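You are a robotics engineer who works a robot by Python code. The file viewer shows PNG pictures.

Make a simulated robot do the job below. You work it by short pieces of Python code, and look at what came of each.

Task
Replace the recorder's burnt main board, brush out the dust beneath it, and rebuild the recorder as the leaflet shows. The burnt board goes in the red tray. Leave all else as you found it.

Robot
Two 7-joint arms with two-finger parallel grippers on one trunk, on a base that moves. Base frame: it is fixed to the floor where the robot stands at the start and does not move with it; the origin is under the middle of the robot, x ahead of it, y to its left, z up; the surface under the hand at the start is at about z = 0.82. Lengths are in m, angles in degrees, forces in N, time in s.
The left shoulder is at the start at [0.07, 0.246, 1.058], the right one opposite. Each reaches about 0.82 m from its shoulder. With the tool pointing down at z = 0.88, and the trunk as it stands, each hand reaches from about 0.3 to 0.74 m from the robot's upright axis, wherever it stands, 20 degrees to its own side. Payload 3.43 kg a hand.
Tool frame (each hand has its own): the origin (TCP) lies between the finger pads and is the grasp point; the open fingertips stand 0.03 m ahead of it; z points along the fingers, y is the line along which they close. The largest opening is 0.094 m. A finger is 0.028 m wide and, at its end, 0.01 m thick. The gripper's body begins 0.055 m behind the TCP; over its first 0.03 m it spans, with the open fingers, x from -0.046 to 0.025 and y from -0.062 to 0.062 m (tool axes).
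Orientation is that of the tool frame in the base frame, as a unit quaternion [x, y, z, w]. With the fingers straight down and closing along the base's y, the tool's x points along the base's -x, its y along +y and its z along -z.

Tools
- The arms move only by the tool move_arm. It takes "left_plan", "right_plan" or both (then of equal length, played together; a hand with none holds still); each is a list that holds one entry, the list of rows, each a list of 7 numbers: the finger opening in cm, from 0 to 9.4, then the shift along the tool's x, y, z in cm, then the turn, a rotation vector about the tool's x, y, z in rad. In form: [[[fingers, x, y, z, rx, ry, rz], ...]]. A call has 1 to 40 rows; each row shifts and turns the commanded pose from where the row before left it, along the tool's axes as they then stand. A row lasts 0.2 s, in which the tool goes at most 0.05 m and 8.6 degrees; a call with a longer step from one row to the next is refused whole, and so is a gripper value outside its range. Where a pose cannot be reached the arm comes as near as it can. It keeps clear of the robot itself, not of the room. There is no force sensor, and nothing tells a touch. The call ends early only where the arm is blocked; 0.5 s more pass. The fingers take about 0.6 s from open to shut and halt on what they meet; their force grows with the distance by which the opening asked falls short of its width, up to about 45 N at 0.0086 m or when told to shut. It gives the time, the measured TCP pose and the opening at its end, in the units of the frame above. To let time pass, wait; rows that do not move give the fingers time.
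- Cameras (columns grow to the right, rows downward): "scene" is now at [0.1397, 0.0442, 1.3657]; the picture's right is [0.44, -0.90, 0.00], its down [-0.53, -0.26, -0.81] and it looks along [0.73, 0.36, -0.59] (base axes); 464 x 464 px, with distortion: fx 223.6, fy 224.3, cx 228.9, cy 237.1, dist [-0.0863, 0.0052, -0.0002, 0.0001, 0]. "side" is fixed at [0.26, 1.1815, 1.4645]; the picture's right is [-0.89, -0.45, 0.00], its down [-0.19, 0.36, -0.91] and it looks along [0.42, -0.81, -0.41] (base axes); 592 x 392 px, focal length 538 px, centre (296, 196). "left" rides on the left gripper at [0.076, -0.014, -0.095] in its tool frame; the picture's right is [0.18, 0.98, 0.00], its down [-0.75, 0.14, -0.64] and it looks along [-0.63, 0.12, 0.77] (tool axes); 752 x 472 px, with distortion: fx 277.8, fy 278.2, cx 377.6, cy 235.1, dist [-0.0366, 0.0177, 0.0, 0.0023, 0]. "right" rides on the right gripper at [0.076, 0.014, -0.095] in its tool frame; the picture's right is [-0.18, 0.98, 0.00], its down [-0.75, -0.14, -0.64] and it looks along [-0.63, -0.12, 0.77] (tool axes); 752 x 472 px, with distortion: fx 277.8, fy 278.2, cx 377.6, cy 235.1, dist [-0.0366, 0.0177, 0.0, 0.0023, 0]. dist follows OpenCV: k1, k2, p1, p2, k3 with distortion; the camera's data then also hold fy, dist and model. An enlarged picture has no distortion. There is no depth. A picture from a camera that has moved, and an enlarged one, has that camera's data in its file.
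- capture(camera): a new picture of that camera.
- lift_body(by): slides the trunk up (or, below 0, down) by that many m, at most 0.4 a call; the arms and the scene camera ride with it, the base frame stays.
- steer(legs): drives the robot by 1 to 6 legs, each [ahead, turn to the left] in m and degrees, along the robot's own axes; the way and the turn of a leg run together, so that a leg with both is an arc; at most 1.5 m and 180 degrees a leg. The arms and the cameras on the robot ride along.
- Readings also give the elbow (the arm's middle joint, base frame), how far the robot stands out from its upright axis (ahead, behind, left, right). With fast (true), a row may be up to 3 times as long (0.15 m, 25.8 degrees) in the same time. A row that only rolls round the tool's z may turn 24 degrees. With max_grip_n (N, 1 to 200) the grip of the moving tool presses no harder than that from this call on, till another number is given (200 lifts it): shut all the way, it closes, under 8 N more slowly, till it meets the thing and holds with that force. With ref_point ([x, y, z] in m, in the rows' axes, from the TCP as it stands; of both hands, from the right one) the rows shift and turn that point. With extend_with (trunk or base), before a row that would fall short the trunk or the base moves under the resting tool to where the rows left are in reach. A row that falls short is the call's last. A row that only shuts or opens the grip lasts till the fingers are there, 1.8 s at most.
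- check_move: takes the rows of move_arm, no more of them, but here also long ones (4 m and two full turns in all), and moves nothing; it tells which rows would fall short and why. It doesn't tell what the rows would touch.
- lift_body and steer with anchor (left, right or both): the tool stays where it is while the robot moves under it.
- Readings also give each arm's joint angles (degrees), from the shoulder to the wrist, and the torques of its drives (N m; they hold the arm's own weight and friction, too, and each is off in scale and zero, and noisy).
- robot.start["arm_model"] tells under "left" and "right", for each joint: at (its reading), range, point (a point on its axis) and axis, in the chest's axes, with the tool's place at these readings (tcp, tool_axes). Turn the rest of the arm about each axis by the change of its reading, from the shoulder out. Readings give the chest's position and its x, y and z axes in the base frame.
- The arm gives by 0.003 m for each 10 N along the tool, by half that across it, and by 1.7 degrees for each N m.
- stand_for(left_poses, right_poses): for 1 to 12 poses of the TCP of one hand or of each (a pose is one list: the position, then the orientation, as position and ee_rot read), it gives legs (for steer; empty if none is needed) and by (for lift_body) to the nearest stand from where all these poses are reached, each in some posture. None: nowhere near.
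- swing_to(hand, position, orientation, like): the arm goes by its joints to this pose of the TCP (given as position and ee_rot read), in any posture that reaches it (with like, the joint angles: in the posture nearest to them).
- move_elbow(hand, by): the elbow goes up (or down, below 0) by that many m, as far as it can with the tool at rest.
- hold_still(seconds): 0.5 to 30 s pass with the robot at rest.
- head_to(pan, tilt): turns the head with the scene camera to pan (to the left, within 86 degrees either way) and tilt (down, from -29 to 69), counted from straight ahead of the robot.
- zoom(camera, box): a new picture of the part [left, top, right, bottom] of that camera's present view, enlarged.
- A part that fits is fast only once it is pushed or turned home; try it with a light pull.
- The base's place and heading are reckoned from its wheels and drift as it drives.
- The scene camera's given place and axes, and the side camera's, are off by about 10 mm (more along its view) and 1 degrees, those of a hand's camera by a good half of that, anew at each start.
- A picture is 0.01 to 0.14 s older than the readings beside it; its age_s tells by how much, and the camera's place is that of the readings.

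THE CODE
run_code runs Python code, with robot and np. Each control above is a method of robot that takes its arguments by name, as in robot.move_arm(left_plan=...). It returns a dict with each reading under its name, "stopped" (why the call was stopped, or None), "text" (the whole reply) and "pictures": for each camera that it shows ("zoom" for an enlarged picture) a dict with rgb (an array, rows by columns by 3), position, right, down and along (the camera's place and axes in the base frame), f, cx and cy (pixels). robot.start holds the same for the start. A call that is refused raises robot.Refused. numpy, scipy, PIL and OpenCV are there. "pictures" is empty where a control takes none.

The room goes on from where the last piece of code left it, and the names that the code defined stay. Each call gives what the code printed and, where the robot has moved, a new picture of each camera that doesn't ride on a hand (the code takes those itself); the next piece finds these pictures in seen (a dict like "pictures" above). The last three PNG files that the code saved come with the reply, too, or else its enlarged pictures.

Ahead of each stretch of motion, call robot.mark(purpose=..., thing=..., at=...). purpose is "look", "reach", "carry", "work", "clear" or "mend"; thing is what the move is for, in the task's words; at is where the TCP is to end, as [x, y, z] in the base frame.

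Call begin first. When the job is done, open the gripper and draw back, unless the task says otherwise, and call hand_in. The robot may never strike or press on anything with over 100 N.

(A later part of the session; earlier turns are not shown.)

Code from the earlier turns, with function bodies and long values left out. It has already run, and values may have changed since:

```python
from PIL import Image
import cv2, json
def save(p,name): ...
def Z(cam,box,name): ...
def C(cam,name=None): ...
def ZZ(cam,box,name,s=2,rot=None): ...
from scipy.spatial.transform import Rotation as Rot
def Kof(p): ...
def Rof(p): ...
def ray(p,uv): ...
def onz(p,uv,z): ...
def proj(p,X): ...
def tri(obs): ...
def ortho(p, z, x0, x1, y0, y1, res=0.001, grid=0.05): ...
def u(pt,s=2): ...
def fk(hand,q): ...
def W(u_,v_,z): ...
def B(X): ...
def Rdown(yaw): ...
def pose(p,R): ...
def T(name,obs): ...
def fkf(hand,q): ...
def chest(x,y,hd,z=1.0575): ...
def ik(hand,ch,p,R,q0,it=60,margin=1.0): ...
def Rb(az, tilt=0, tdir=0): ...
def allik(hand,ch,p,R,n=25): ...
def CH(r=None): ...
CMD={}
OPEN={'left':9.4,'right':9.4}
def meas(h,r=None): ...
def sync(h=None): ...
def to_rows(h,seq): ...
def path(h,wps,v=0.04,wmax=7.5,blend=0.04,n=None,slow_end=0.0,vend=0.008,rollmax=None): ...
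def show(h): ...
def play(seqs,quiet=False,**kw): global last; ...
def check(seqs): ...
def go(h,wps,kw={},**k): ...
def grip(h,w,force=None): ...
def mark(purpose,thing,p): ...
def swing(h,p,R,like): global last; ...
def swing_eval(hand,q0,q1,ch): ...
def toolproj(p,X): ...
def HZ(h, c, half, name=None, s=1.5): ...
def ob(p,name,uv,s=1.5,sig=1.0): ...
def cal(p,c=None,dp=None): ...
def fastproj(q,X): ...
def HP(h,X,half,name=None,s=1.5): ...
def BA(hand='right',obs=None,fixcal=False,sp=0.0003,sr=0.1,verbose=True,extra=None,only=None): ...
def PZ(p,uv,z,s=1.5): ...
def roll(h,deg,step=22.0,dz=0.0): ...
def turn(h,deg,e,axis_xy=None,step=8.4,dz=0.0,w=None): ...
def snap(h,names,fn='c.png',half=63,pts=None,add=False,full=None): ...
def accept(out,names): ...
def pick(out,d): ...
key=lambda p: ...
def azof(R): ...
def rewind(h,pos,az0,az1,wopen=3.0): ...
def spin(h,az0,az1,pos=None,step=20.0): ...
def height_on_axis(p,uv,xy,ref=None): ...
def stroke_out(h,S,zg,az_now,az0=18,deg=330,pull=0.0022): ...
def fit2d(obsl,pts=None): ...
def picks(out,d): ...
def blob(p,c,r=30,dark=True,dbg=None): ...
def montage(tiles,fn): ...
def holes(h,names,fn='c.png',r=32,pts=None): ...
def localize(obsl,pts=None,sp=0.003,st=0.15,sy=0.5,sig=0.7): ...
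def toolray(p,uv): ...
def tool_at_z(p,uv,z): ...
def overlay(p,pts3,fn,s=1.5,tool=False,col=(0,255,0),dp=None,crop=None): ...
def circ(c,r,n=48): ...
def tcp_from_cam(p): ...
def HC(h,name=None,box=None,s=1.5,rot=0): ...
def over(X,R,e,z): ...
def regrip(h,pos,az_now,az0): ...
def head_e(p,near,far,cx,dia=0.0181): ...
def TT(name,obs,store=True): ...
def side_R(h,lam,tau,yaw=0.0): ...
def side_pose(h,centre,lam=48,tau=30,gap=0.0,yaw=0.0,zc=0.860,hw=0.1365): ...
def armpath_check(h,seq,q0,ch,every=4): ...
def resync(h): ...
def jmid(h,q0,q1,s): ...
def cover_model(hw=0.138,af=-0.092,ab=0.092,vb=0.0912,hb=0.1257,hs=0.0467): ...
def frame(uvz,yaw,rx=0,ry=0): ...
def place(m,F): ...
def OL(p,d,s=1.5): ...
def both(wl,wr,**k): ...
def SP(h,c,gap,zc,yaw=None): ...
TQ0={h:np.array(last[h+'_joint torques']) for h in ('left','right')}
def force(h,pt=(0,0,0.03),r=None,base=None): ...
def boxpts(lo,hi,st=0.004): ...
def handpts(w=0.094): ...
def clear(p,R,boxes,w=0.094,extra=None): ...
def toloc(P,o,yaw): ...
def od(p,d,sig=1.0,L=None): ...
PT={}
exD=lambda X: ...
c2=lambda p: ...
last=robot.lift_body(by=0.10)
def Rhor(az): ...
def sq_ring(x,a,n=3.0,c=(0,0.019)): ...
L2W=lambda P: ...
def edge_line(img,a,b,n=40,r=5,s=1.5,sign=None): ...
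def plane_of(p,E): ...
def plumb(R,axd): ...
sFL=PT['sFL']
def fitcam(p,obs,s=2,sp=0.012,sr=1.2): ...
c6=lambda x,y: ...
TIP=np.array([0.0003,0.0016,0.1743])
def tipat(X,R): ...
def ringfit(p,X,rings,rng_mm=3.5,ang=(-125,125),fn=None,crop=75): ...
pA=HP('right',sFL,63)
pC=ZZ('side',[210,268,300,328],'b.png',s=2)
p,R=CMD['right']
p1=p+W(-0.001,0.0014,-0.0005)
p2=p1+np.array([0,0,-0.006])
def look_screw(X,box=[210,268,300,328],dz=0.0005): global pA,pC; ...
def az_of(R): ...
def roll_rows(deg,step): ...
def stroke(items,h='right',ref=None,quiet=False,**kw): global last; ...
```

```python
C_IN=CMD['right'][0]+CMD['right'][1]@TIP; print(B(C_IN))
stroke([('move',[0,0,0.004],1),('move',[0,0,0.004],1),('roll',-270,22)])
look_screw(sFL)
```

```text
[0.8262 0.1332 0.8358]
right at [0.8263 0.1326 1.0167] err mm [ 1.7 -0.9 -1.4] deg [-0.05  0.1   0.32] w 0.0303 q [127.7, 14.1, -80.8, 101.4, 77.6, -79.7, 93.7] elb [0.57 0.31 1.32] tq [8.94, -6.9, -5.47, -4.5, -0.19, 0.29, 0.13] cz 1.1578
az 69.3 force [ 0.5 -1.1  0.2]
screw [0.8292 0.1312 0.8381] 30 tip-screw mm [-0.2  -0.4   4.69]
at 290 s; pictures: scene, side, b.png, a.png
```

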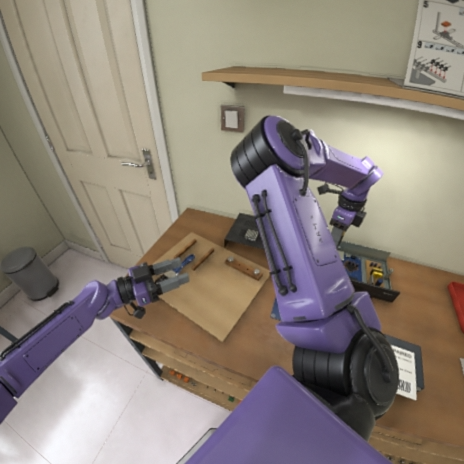

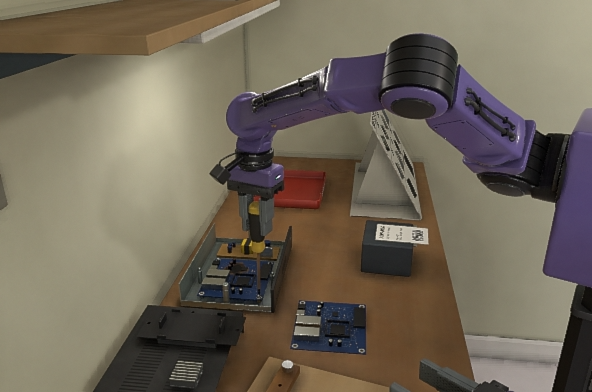

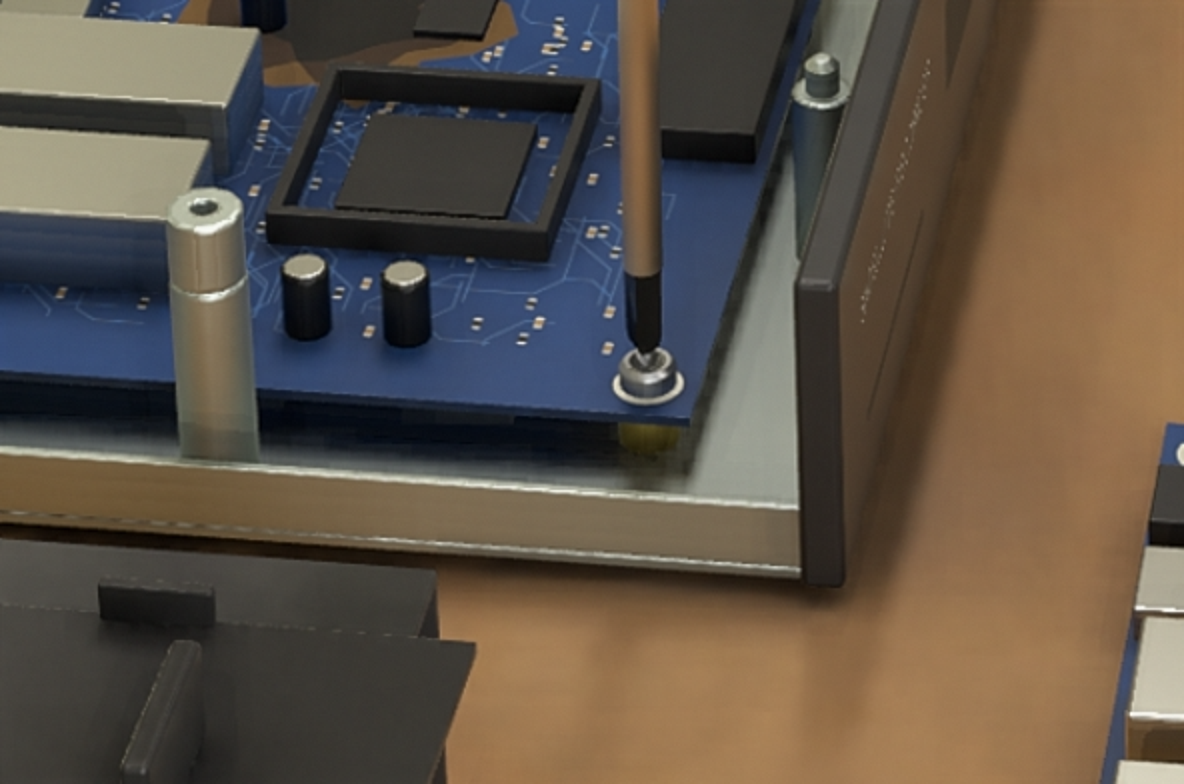

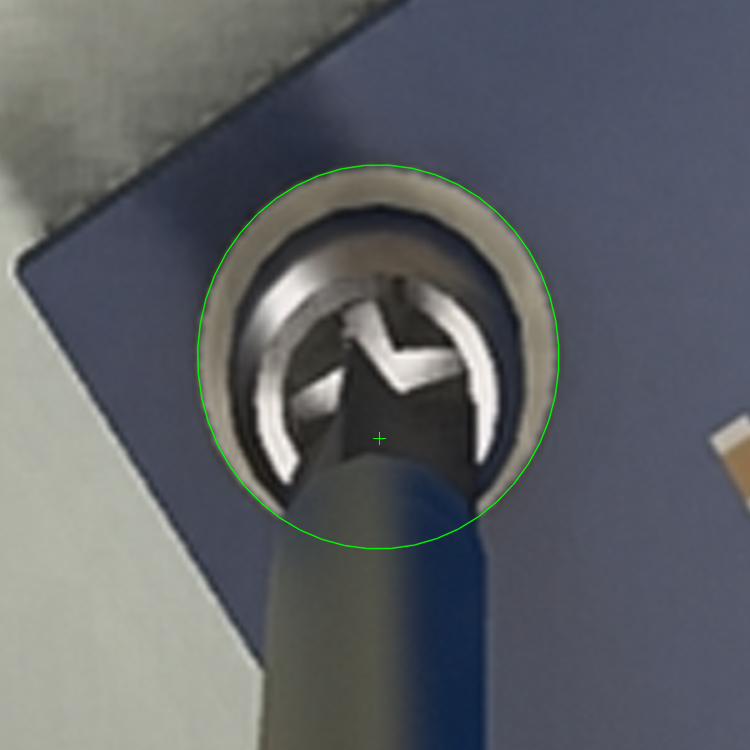

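```python
def side_strip(ps,box,fn,s=4):
    Image.fromarray(np.hstack([cv2.resize(p['rgb'][box[1]:box[3],box[0]:box[2]],None,fx=s,fy=s,interpolation=cv2.INTER_CUBIC) for p in ps])).save(fn)
SB=[210,268,300,328]; strip=[pC]
stroke([('move',W(-0.0004,0,-0.0045),1),('move',[0,0,-0.003],1),('roll',270,16),('move',[0,0,0.004],1),('move',[0,0,0.0045],1),('roll',-270,22)])
e=look_screw(sFL); strip.append(pC)
if np.linalg.norm(e[:2]+1.4e-3*B(CMD['right'][1][:,0])[:2]*0.6)<0.0015:
    stroke([('move',[0,0,-0.005],1),('move',[0,0,-0.003],1),('roll',270,16),('move',[0,0,0.004],1),('move',[0,0,0.0045],1),('roll',-270,22)])
    e=look_screw(sFL); strip.append(pC)
side_strip(strip,[290,110,360,230],'b.png',5)
```

```text
right at [0.8263 0.1328 1.0177] err mm [ 2.1 -0.7 -1.4] deg [-0.15  0.06  0.4 ] w 0.0303 q [127.2, 13.9, -81.1, 101.6, 78.4, -80.1, 93.3] elb [0.57 0.31 1.32] tq [9.18, -6.23, -6.29, -4.15, -0.17, 0.19, 0.19] cz 1.158
az 69.3 force [ 0.2 -1.1  1. ]
screw [0.8276 0.1322 0.8381] 30 tip-screw mm [-0.45 -0.6   6.6 ]
right at [0.8252 0.1328 1.0196] err mm [ 1.1 -0.6  0. ] deg [-0.15  0.06  0.4 ] w 0.0303 q [126.8, 13.6, -81.5, 101.6, 78.9, -80.7, 93.3] elb [0.56 0.32 1.32] tq [9.25, -6.94, -6.14, -4.8, -0.21, 0.08, 0.23] cz 1.1562
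az 69.3 force [-0.1 -0.8  2.7]
screw [0.8295 0.1329 0.8381] 30 tip-screw mm [-1.22 -0.42  5.97]
at 305 s; pictures: scene, side, a.png, b.png
```

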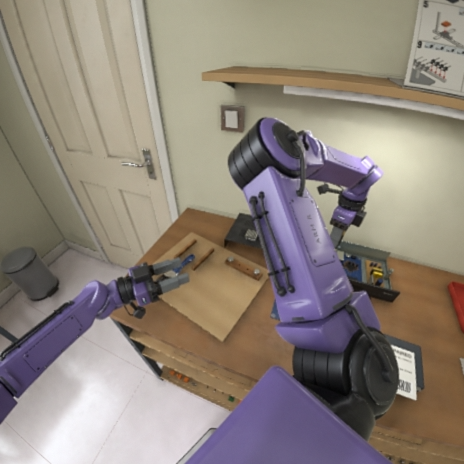

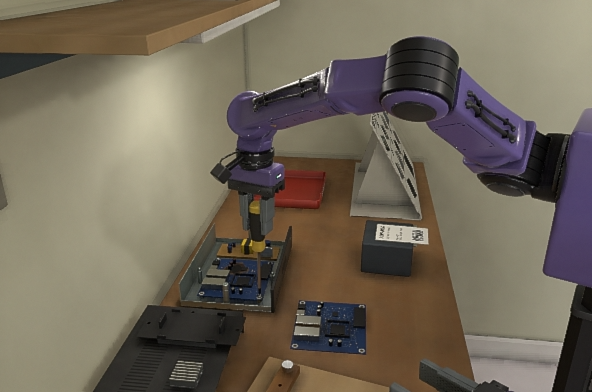

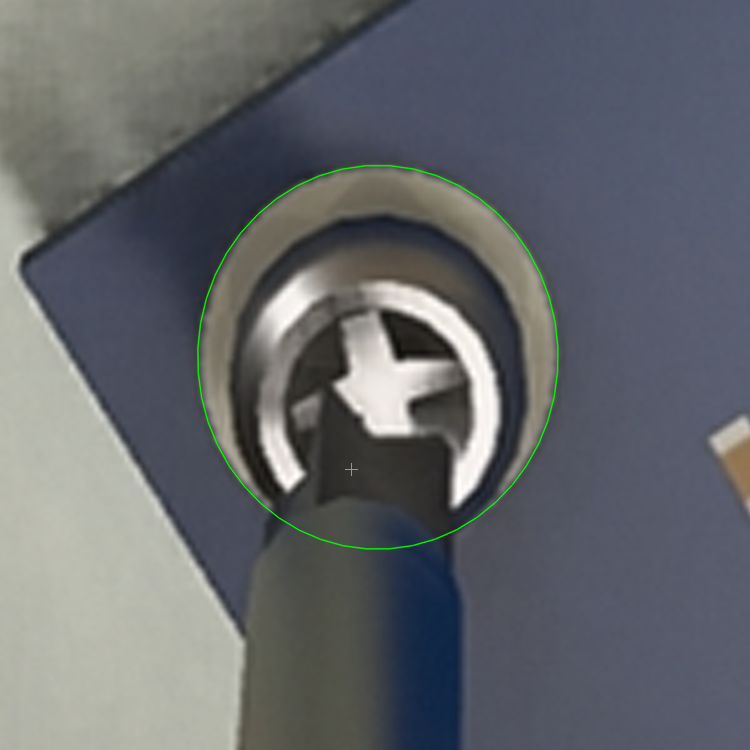

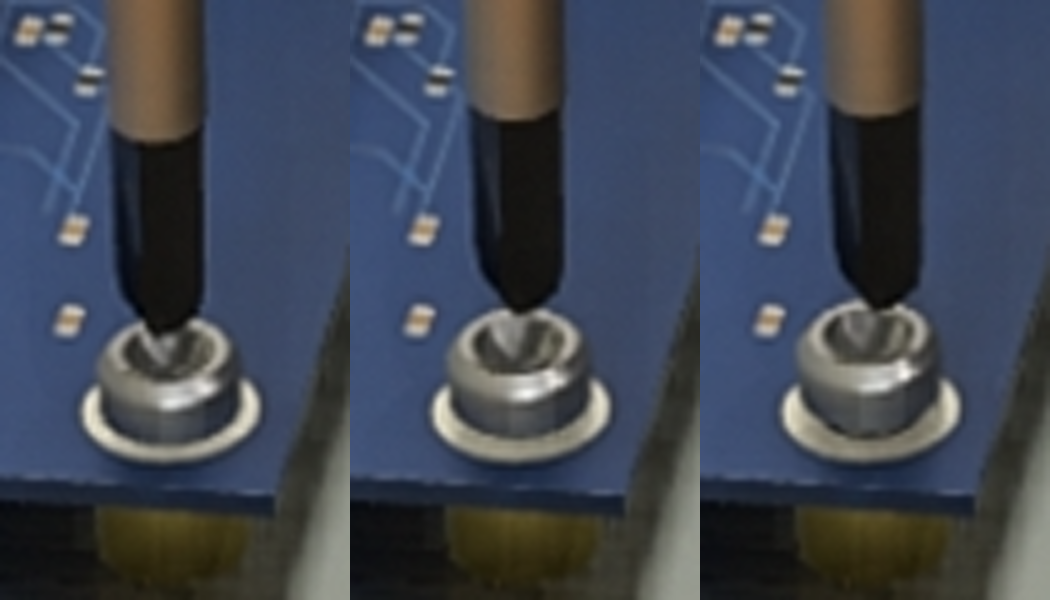

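```python
stroke([('move',W(0.0005,0,-0.005),1),('move',[0,0,-0.003],1),('roll',270,16),('move',[0,0,0.004],1),('move',[0,0,0.0045],1)])
e=look_screw(sFL); strip.append(pC)
side_strip(strip[-3:],[290,110,360,230],'b.png',5)
```

```text
right at [0.8262 0.1345 1.0203] err mm [-0.4 -0.3  0.2] deg [-0.04 -0.11  0.51] w 0.0303 q [156.7, 21.2, -69.4, 101.4, 35.1, -61.0, -159.3] elb [0.55 0.2  1.39] tq [6.6, -11.59, -0.95, -6.22, -0.24, 0.18, 0.21] cz 1.1582
az 339.3 force [0.1 0.3 1.3]
screw [0.8281 0.1314 0.8381] 30 tip-screw mm [-1.22  0.74  7.79]
at 310 s; pictures: scene, side, a.png, b.png
```

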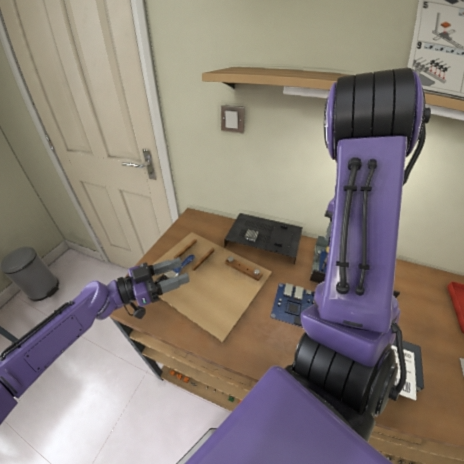

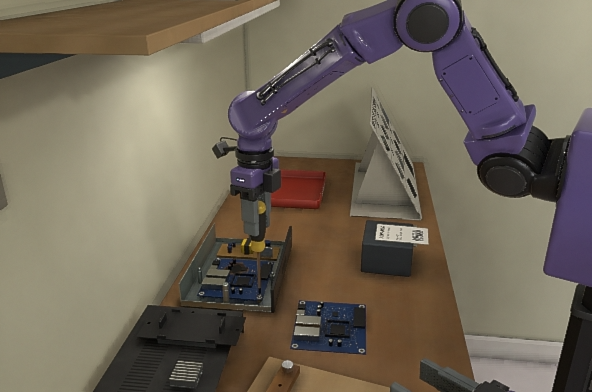

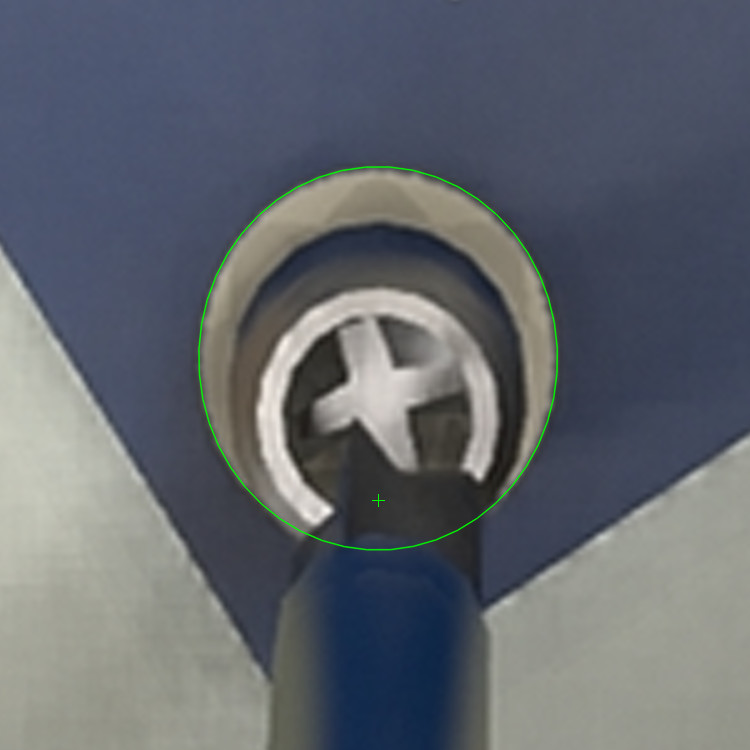

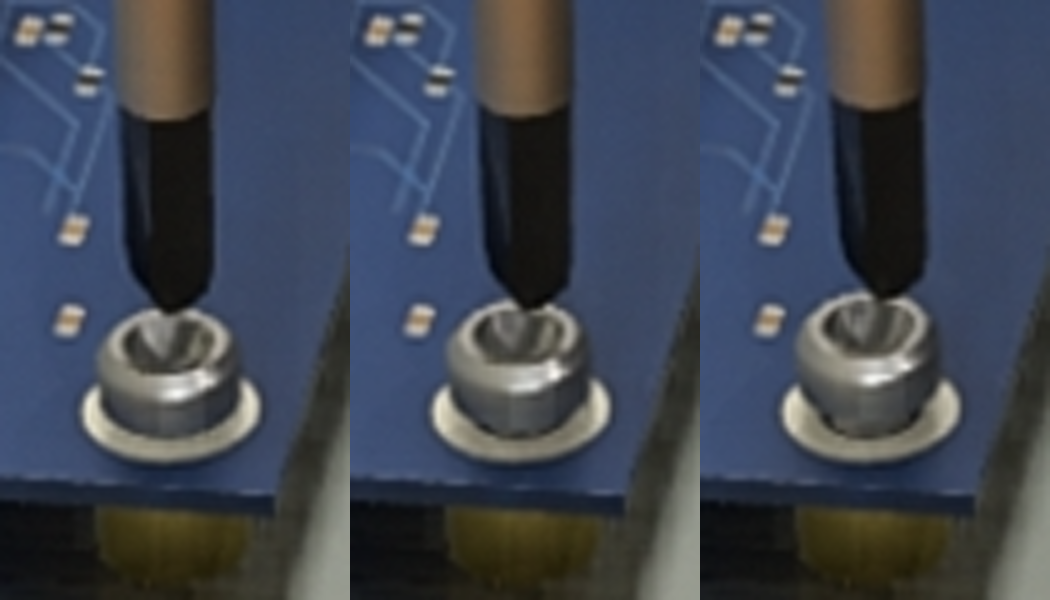

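```python
def cycle(deg=270,down=0.008,up=0.0085,lat=(0,0)):
    return stroke([('roll',-deg,22),('move',W(lat[0],lat[1],-0.002),1),('move',[0,0,-down+0.002],2),('roll',deg,16),('move',[0,0,up],2)])
cycle()
e=look_screw(sFL); strip.append(pC)
side_strip(strip[-3:],[290,110,360,230],'b.png',5)
```

```text
right at [0.8257 0.1338 1.0216] err mm [-0.8 -1.   1. ] deg [ 0.13 -0.29  0.63] w 0.0303 q [155.4, 20.6, -70.0, 101.6, 37.5, -61.5, -161.0] elb [0.55 0.21 1.39] tq [7.1, -11.19, -1.59, -6.03, -0.19, 0.12, 0.2] cz 1.1582
az 339.3 force [-0.   0.4  1.2]
screw [0.8282 0.1313 0.8381] 30 tip-screw mm [-2.05  1.45  8.22]
at 318 s; pictures: scene, side, a.png, b.png
```

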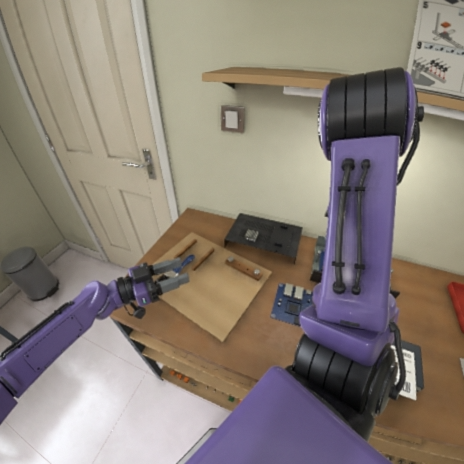

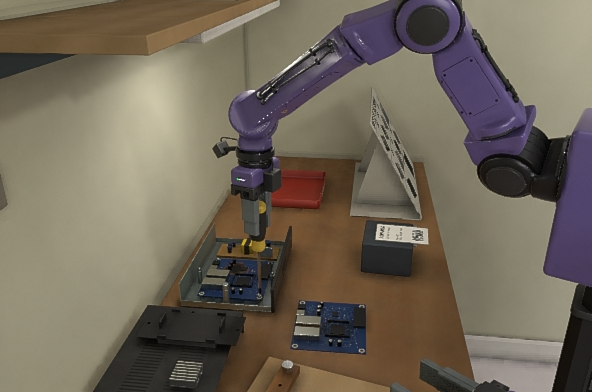

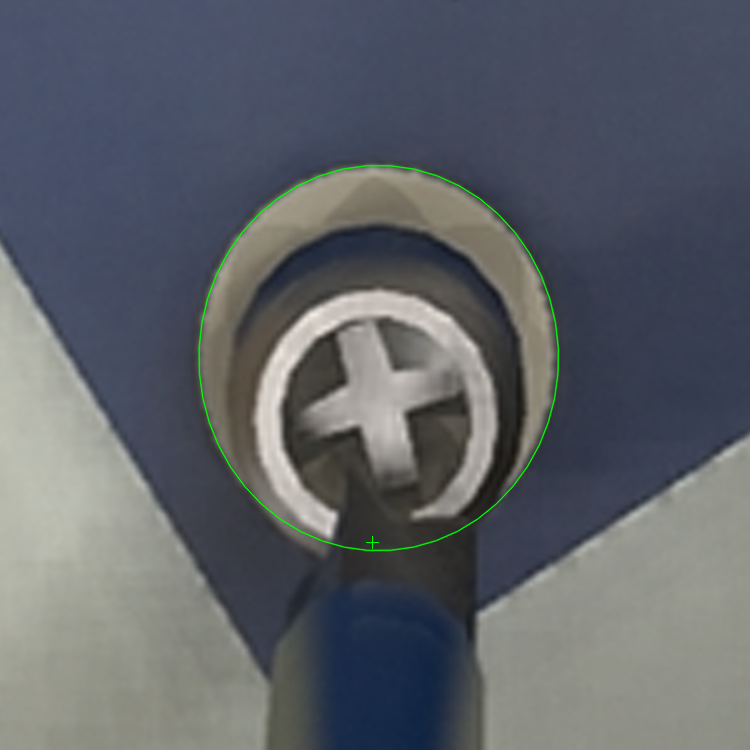

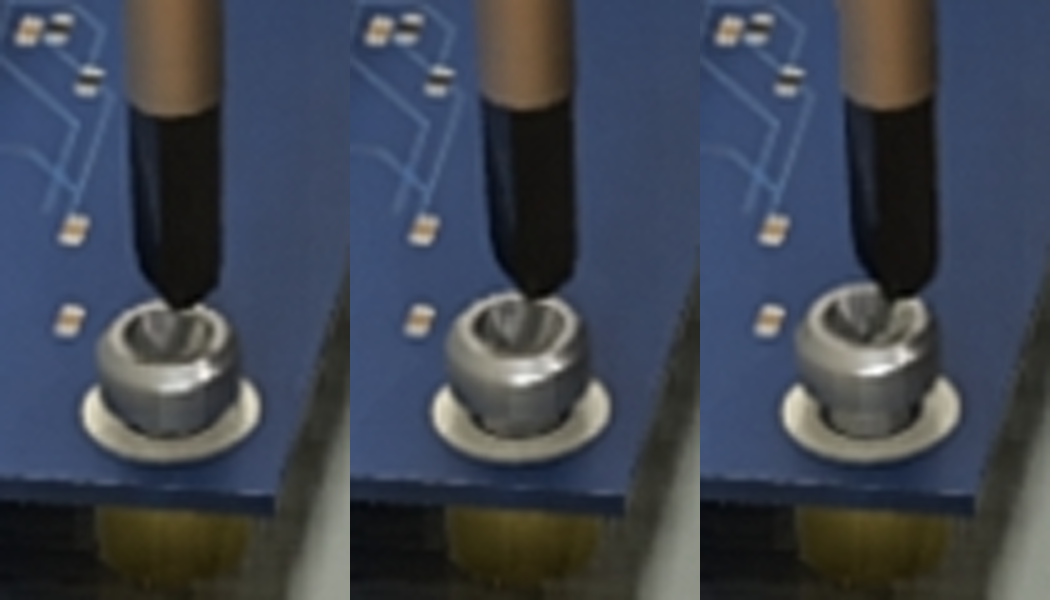

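```python
stroke([('roll',-270,22)])
e=look_screw(sFL); strip.append(pC)
side_strip(strip[-3:],[290,110,360,230],'b.png',5)
```

```text
right at [0.8264 0.1318 1.0188] err mm [ 1.8 -1.7 -1.8] deg [ 0.1  -0.21  0.56] w 0.0303 q [125.8, 13.5, -82.1, 101.7, 80.6, -81.7, 92.7] elb [0.57 0.32 1.31] tq [9.25, -5.86, -6.28, -4.29, -0.24, 0.06, 0.17] cz 1.1578
az 69.3 force [-0.2 -1.1  1.7]
screw [0.828  0.1326 0.8381] 29 tip-screw mm [ 0.17 -0.07  8.88]
at 322 s; pictures: scene, side, a.png, b.png
```

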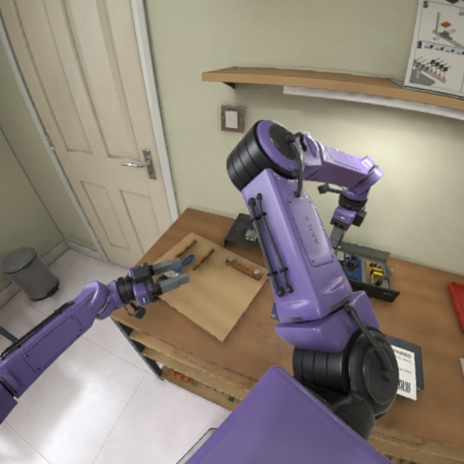

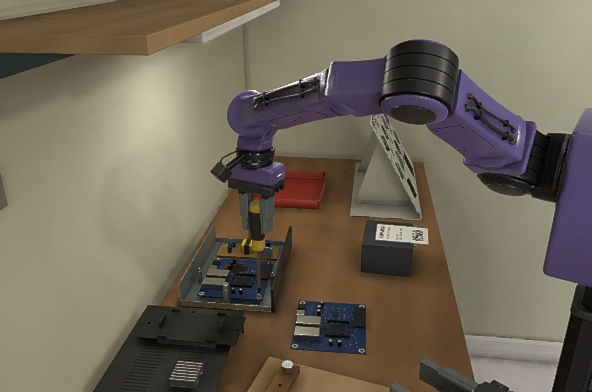

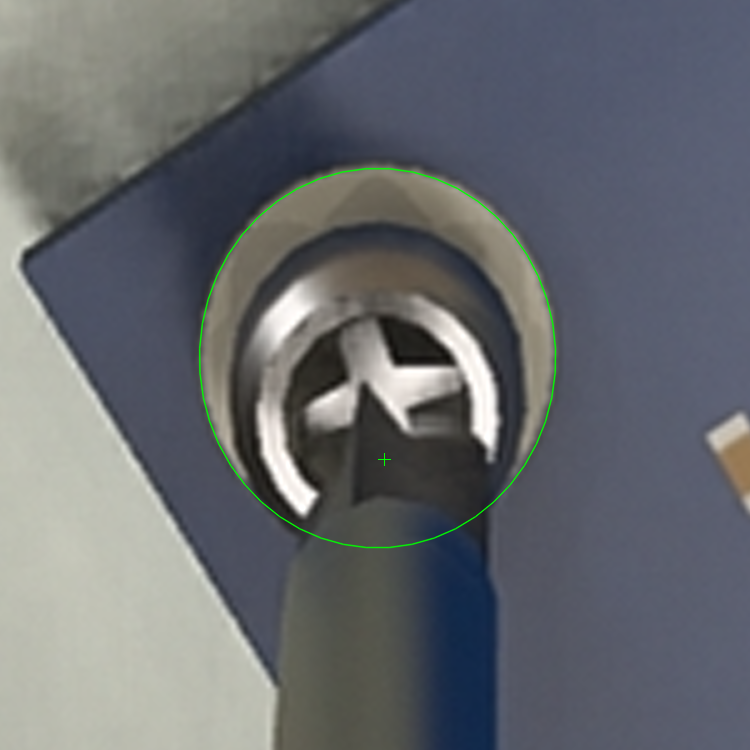

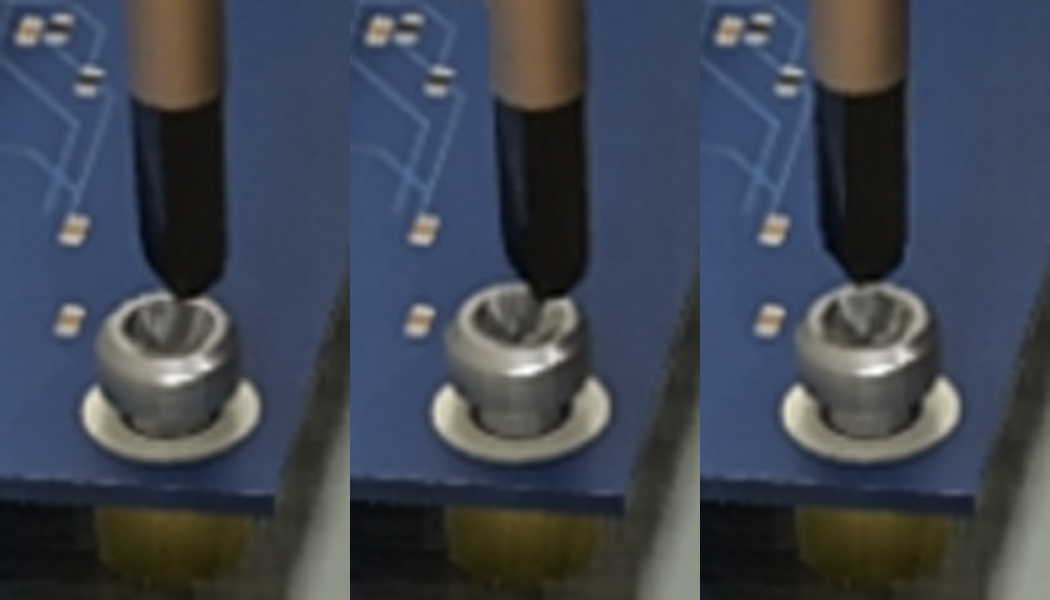

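```python
stroke([('move',W(0,0,-0.005),1),('move',[0,0,-0.003],1),('roll',270,16),('move',[0,0,0.0085],2)])
e=look_screw(sFL); strip.append(pC)
side_strip(strip[-3:],[290,110,360,230],'b.png',5)
```

```text
right at [0.8272 0.1345 1.0206] err mm [ 0.7 -0.3 -0.5] deg [ 0.11 -0.04  0.4 ] w 0.0302 q [152.8, 20.1, -70.8, 101.2, 41.3, -62.6, -163.1] elb [0.56 0.22 1.39] tq [7.13, -11.34, -2.2, -6.48, -0.16, 0.13, 0.14] cz 1.1584
az 339.3 force [0.1 0.3 2.3]
screw [0.8292 0.133  0.8381] 29 tip-screw mm [-0.72  0.39  8.81]
at 326 s; pictures: scene, side, a.png, b.png
```

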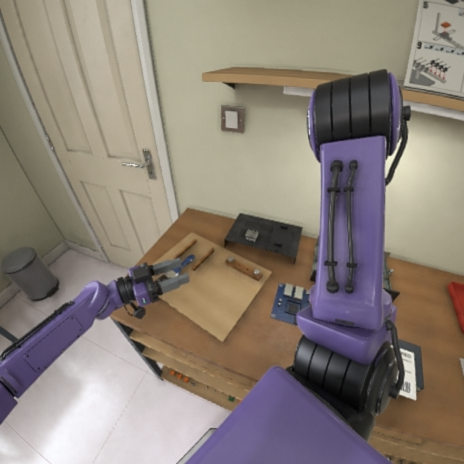

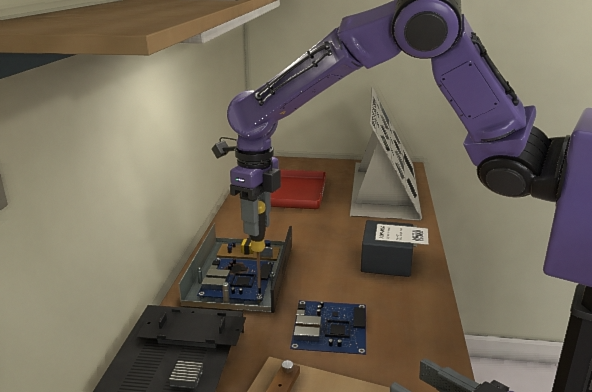

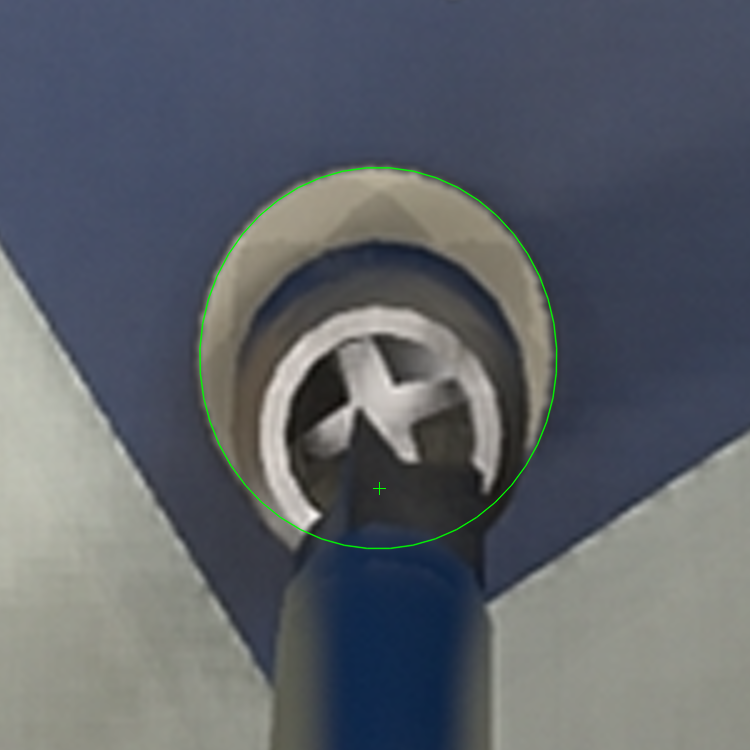

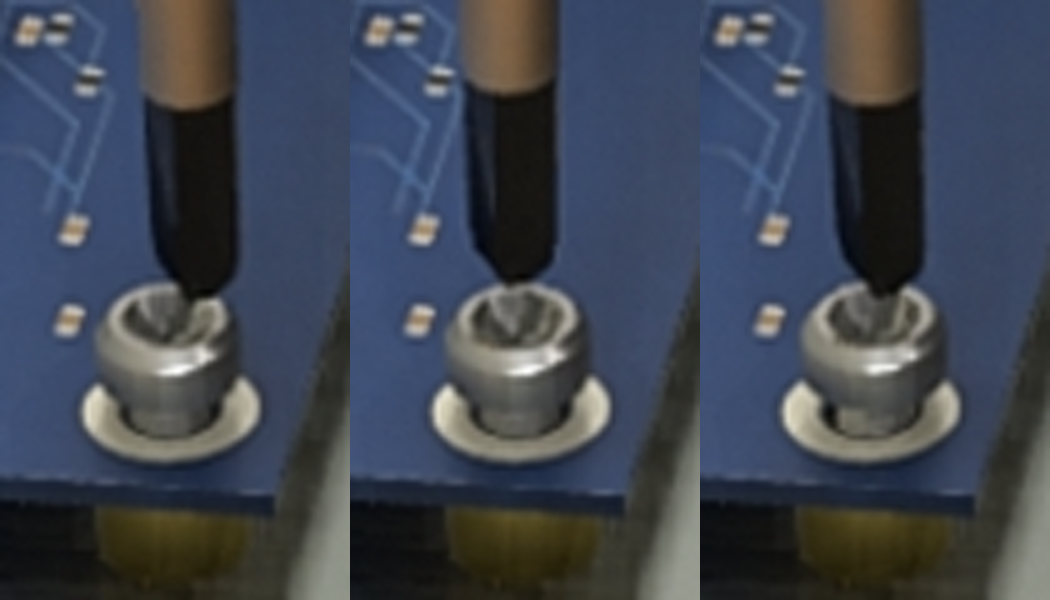

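```python
TIP=np.array([0.0007,0.0016,0.1743])
def RT(az): return Rb(az,3.5,0)
def roll_path(h,tips,az0,az1,tilt0,tilt1,v=0.03,wstep=18):
    """tip waypoints; the roll and lean run evenly along the way"""
    p,R=CMD[h]; sv=CMD[h]; CMD[h]=(p+R@TIP,np.eye(3))
    n=max(len(path(h,[(t,np.eye(3),None) for t in tips],v=v,blend=0.02)),int(np.ceil(abs(az1-az0)/wstep*1.25))+1)
    sq=path(h,[(t,np.eye(3),None) for t in tips],v=v,blend=0.02,n=n); CMD[h]=sv; out=[]
    ww=np.minimum(1,np.minimum(np.arange(1,n+1),np.arange(n,0,-1))/3); k=np.cumsum(ww)/ww.sum()
    for (t,_,w),kk in zip(sq,k):
        R=Rb(az0+(az1-az0)*kk,tilt0+(tilt1-tilt0)*kk,0); out.append((t-R@TIP,R,w))
    return out
sBR=PT['sBR']; c0=CMD['right'][0]+CMD['right'][1]@TIP
sq=roll_path('right',[c0+np.array([0,0,0.025]),sBR+np.array([0,0,0.032]),sBR+np.array([0,0,0.02])],339.3,100,0,3.5)
CAMC=np.array([[0.1025,0.0404,-0.1],[0.110,-0.001,-0.1]])
for p,R,w in sq: print(B(p+R@TIP).round(3),round(az_of(R)),B(CAMC@R.T+p)[:,0].max().round(3))
qb=armpath_check('right',sq,np.array(last['right_joint angles']),CH(),every=6)
for az in (56,326): R=RT(az); print(az,B(CAMC@R.T+tipat(sBR,R))[:,0].max().round(4))
```

```text
[0.827 0.133 0.85 ] 334 0.926
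[0.827 0.133 0.856] 324 0.916
[0.827 0.133 0.864] 309 0.896
[0.831 0.128 0.871] 294 0.876
[0.841 0.117 0.872] 279 0.857
[0.851 0.106 0.872] 265 0.838
[0.862 0.094 0.871] 250 0.82
[0.872 0.082 0.871] 235 0.804
[0.883 0.071 0.871] 220 0.792
[0.893 0.059 0.871] 205 0.786
[0.904 0.047 0.871] 190 0.787
[0.914 0.036 0.871] 175 0.805
[0.925 0.024 0.871] 160 0.83
[0.935 0.013 0.871] 145 0.861
[0.944 0.003 0.871] 130 0.894
[ 0.948 -0.001  0.867] 115 0.924
[ 0.948 -0.001  0.862] 105 0.943
[ 0.948 -0.001  0.859] 100 0.952
0 [0.826 0.135 1.024] [ 152.   19.  -71.  101.   43.  -64. -158.] 0.0 [0.55 0.23 1.39]
6 [0.86  0.094 1.046] [140.  23. -81.  91.  62. -76. -81.] 0.0 [0.58 0.25 1.35]
12 [0.917 0.022 1.045] [134.  39. -88.  71.  73. -87.   8.] 0.0 [0.63 0.2  1.3 ]
17 [ 0.936 -0.002  1.033] [131.  46. -89.  63.  78. -89.  67.] 0.0001 [0.65 0.18 1.28]
56 1.0201
326 1.0231
at 326 s; pictures: none, as the robot has not moved
```

```python
mark('reach','back right board screw',sq[-1][0])
play({'right':sq},fast=True)
TQ0['right']=np.array(last['right_joint torques'])
SB2=[180,245,270,305]
e=look_screw(sBR,SB2)
ZZ('side',[130,60,330,260],'c.png',s=2)
```

```text
right at [ 0.9381 -0.0009  1.0335] err mm [2.3 1.5 0.9] deg [-0.25  0.02  0.61] w 0.0302 q [132.1, 45.9, -89.2, 62.5, 77.1, -88.6, 67.3] elb [0.65 0.18 1.28] tq [4.98, -12.27, -5.54, -5.23, -0.05, 0.27, 0.2] cz 1.1563
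screw [0.9494 0.0004 0.8387] 30 tip-screw mm [ 1.66  0.37 20.33]
at 330 s; pictures: scene, side, b.png, a.png, c.png
```

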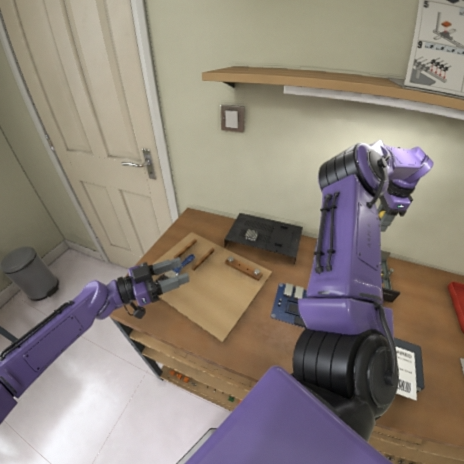

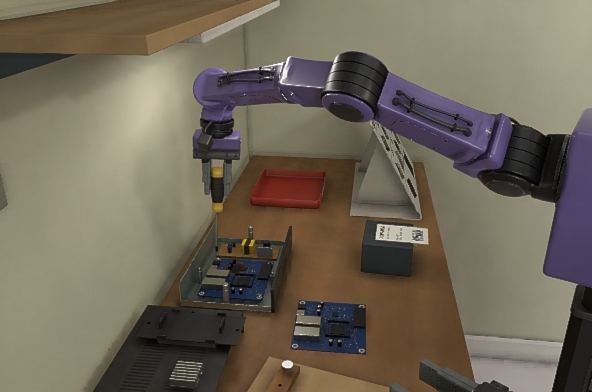

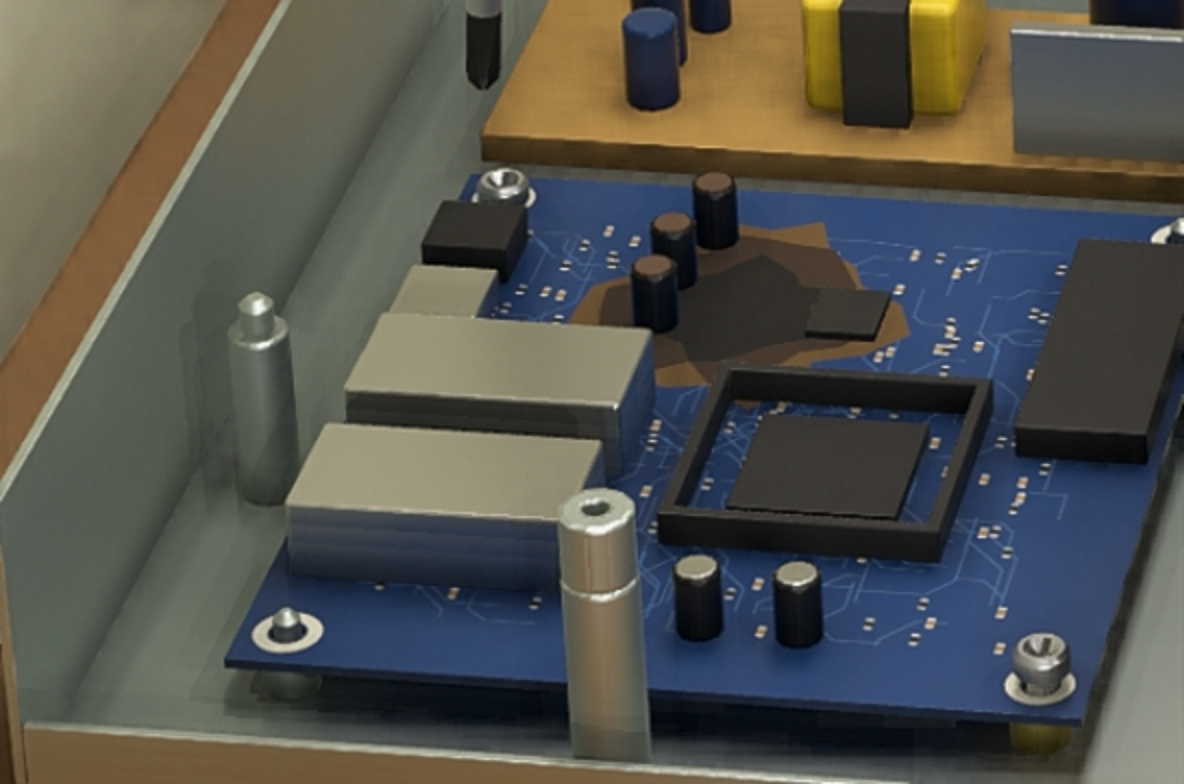

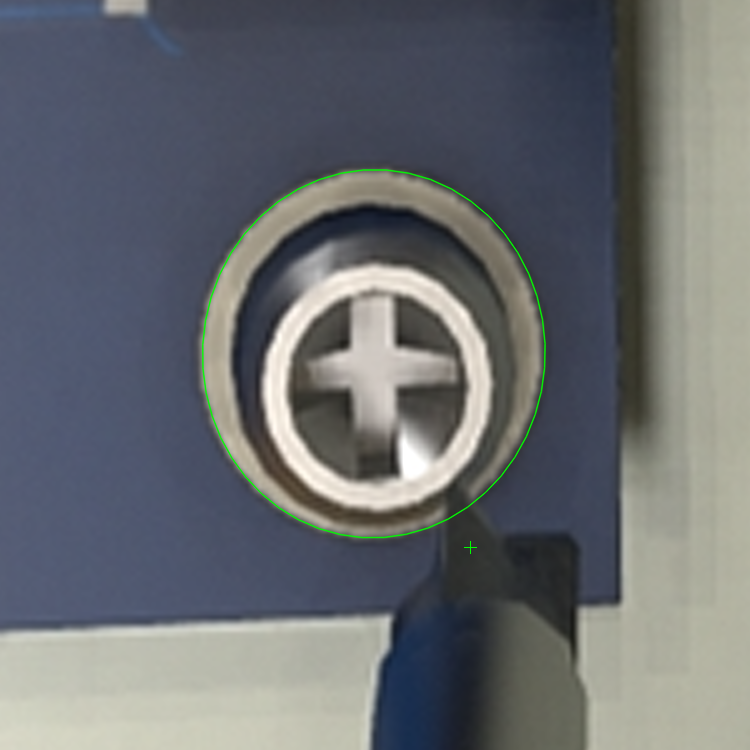

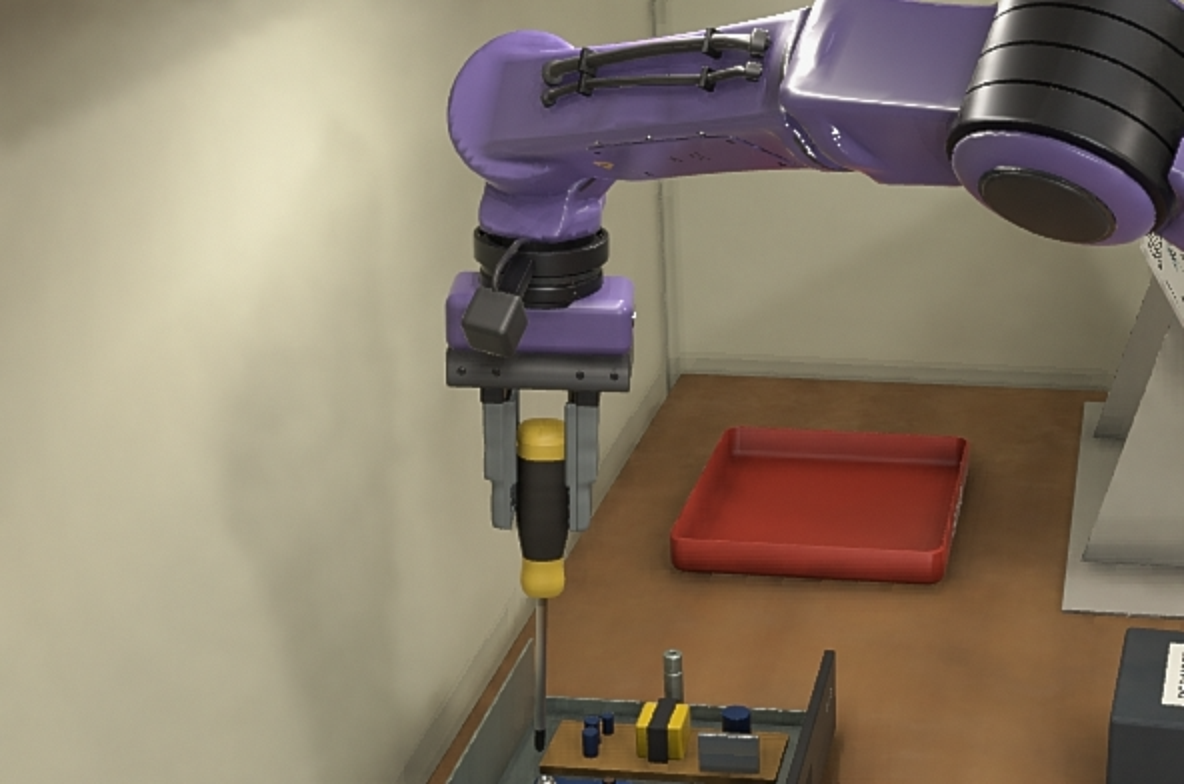

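```python
stroke([('move',W(-0.0012,-0.0005,-0.008),1),('roll',-18,8),('move',W(0,0,-0.0065),2)])
e=look_screw(sBR,SB2); strip=[pC]
side_strip(strip,[215,30,285,130],'b.png',6)
```

```text
right at [ 0.9372 -0.0019  1.0182] err mm [2.7 0.6 0.1] deg [-0.12  0.1   0.54] w 0.0302 q [130.9, 46.3, -87.8, 63.7, 76.9, -86.5, 83.8] elb [0.65 0.18 1.28] tq [5.35, -12.28, -4.59, -4.71, -0.15, 0.27, 0.15] cz 1.1563
az 82.0 force [-0.   0.  -1.7]
screw [ 0.9494 -0.0004  0.8387] 30 tip-screw mm [-0.12 -1.66  4.48]
at 332 s; pictures: scene, side, a.png, b.png
```

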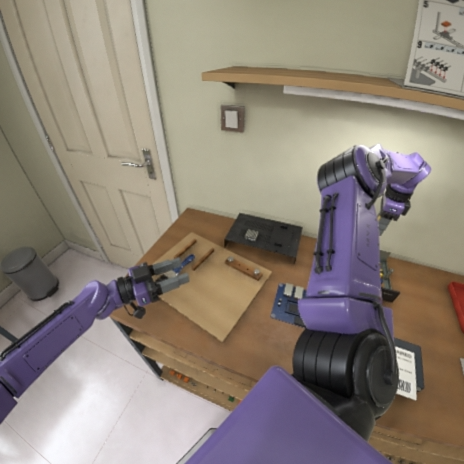

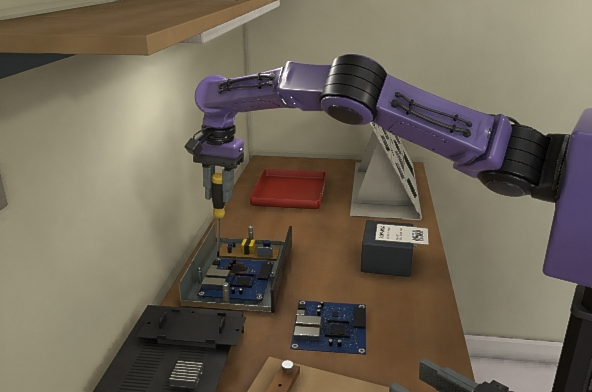

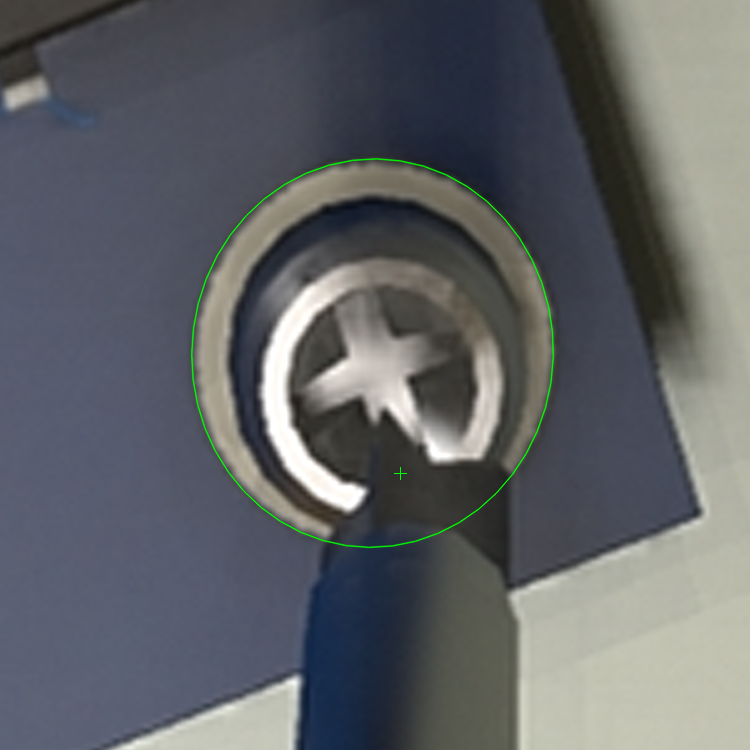

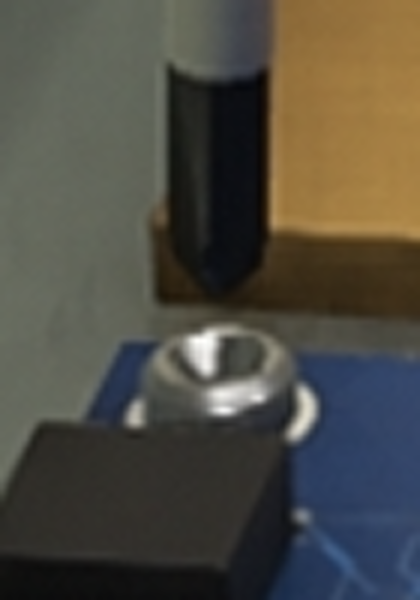

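```python
mark('work','back right board screw (unscrew)',CMD['right'][0]+np.array([0,0,-0.009]))
stroke([('move',W(0,0.0016,-0.001),1),('move',W(0,0,-0.008),3),('roll',242,13)])
e=look_screw(sBR,SB2); strip.append(pC)
side_strip(strip,[215,30,285,130],'b.png',6)
```

```text
right at [0.9383 0.0033 1.0128] err mm [1.8 1.9 3.6] deg [-0.63 -0.33  0.38] w 0.0302 q [147.1, 47.3, -81.6, 64.0, 51.7, -76.2, -153.0] elb [0.64 0.15 1.3 ] tq [4.26, -12.13, -0.56, -4.64, 0.1, 0.02, 0.17] cz 1.1571
az 323.9 force [-0.4  1.9 -3.2]
screw [ 0.9496 -0.001   0.8387] 30 tip-screw mm [0.59 0.39 0.16]
at 338 s; pictures: scene, side, a.png, b.png
```

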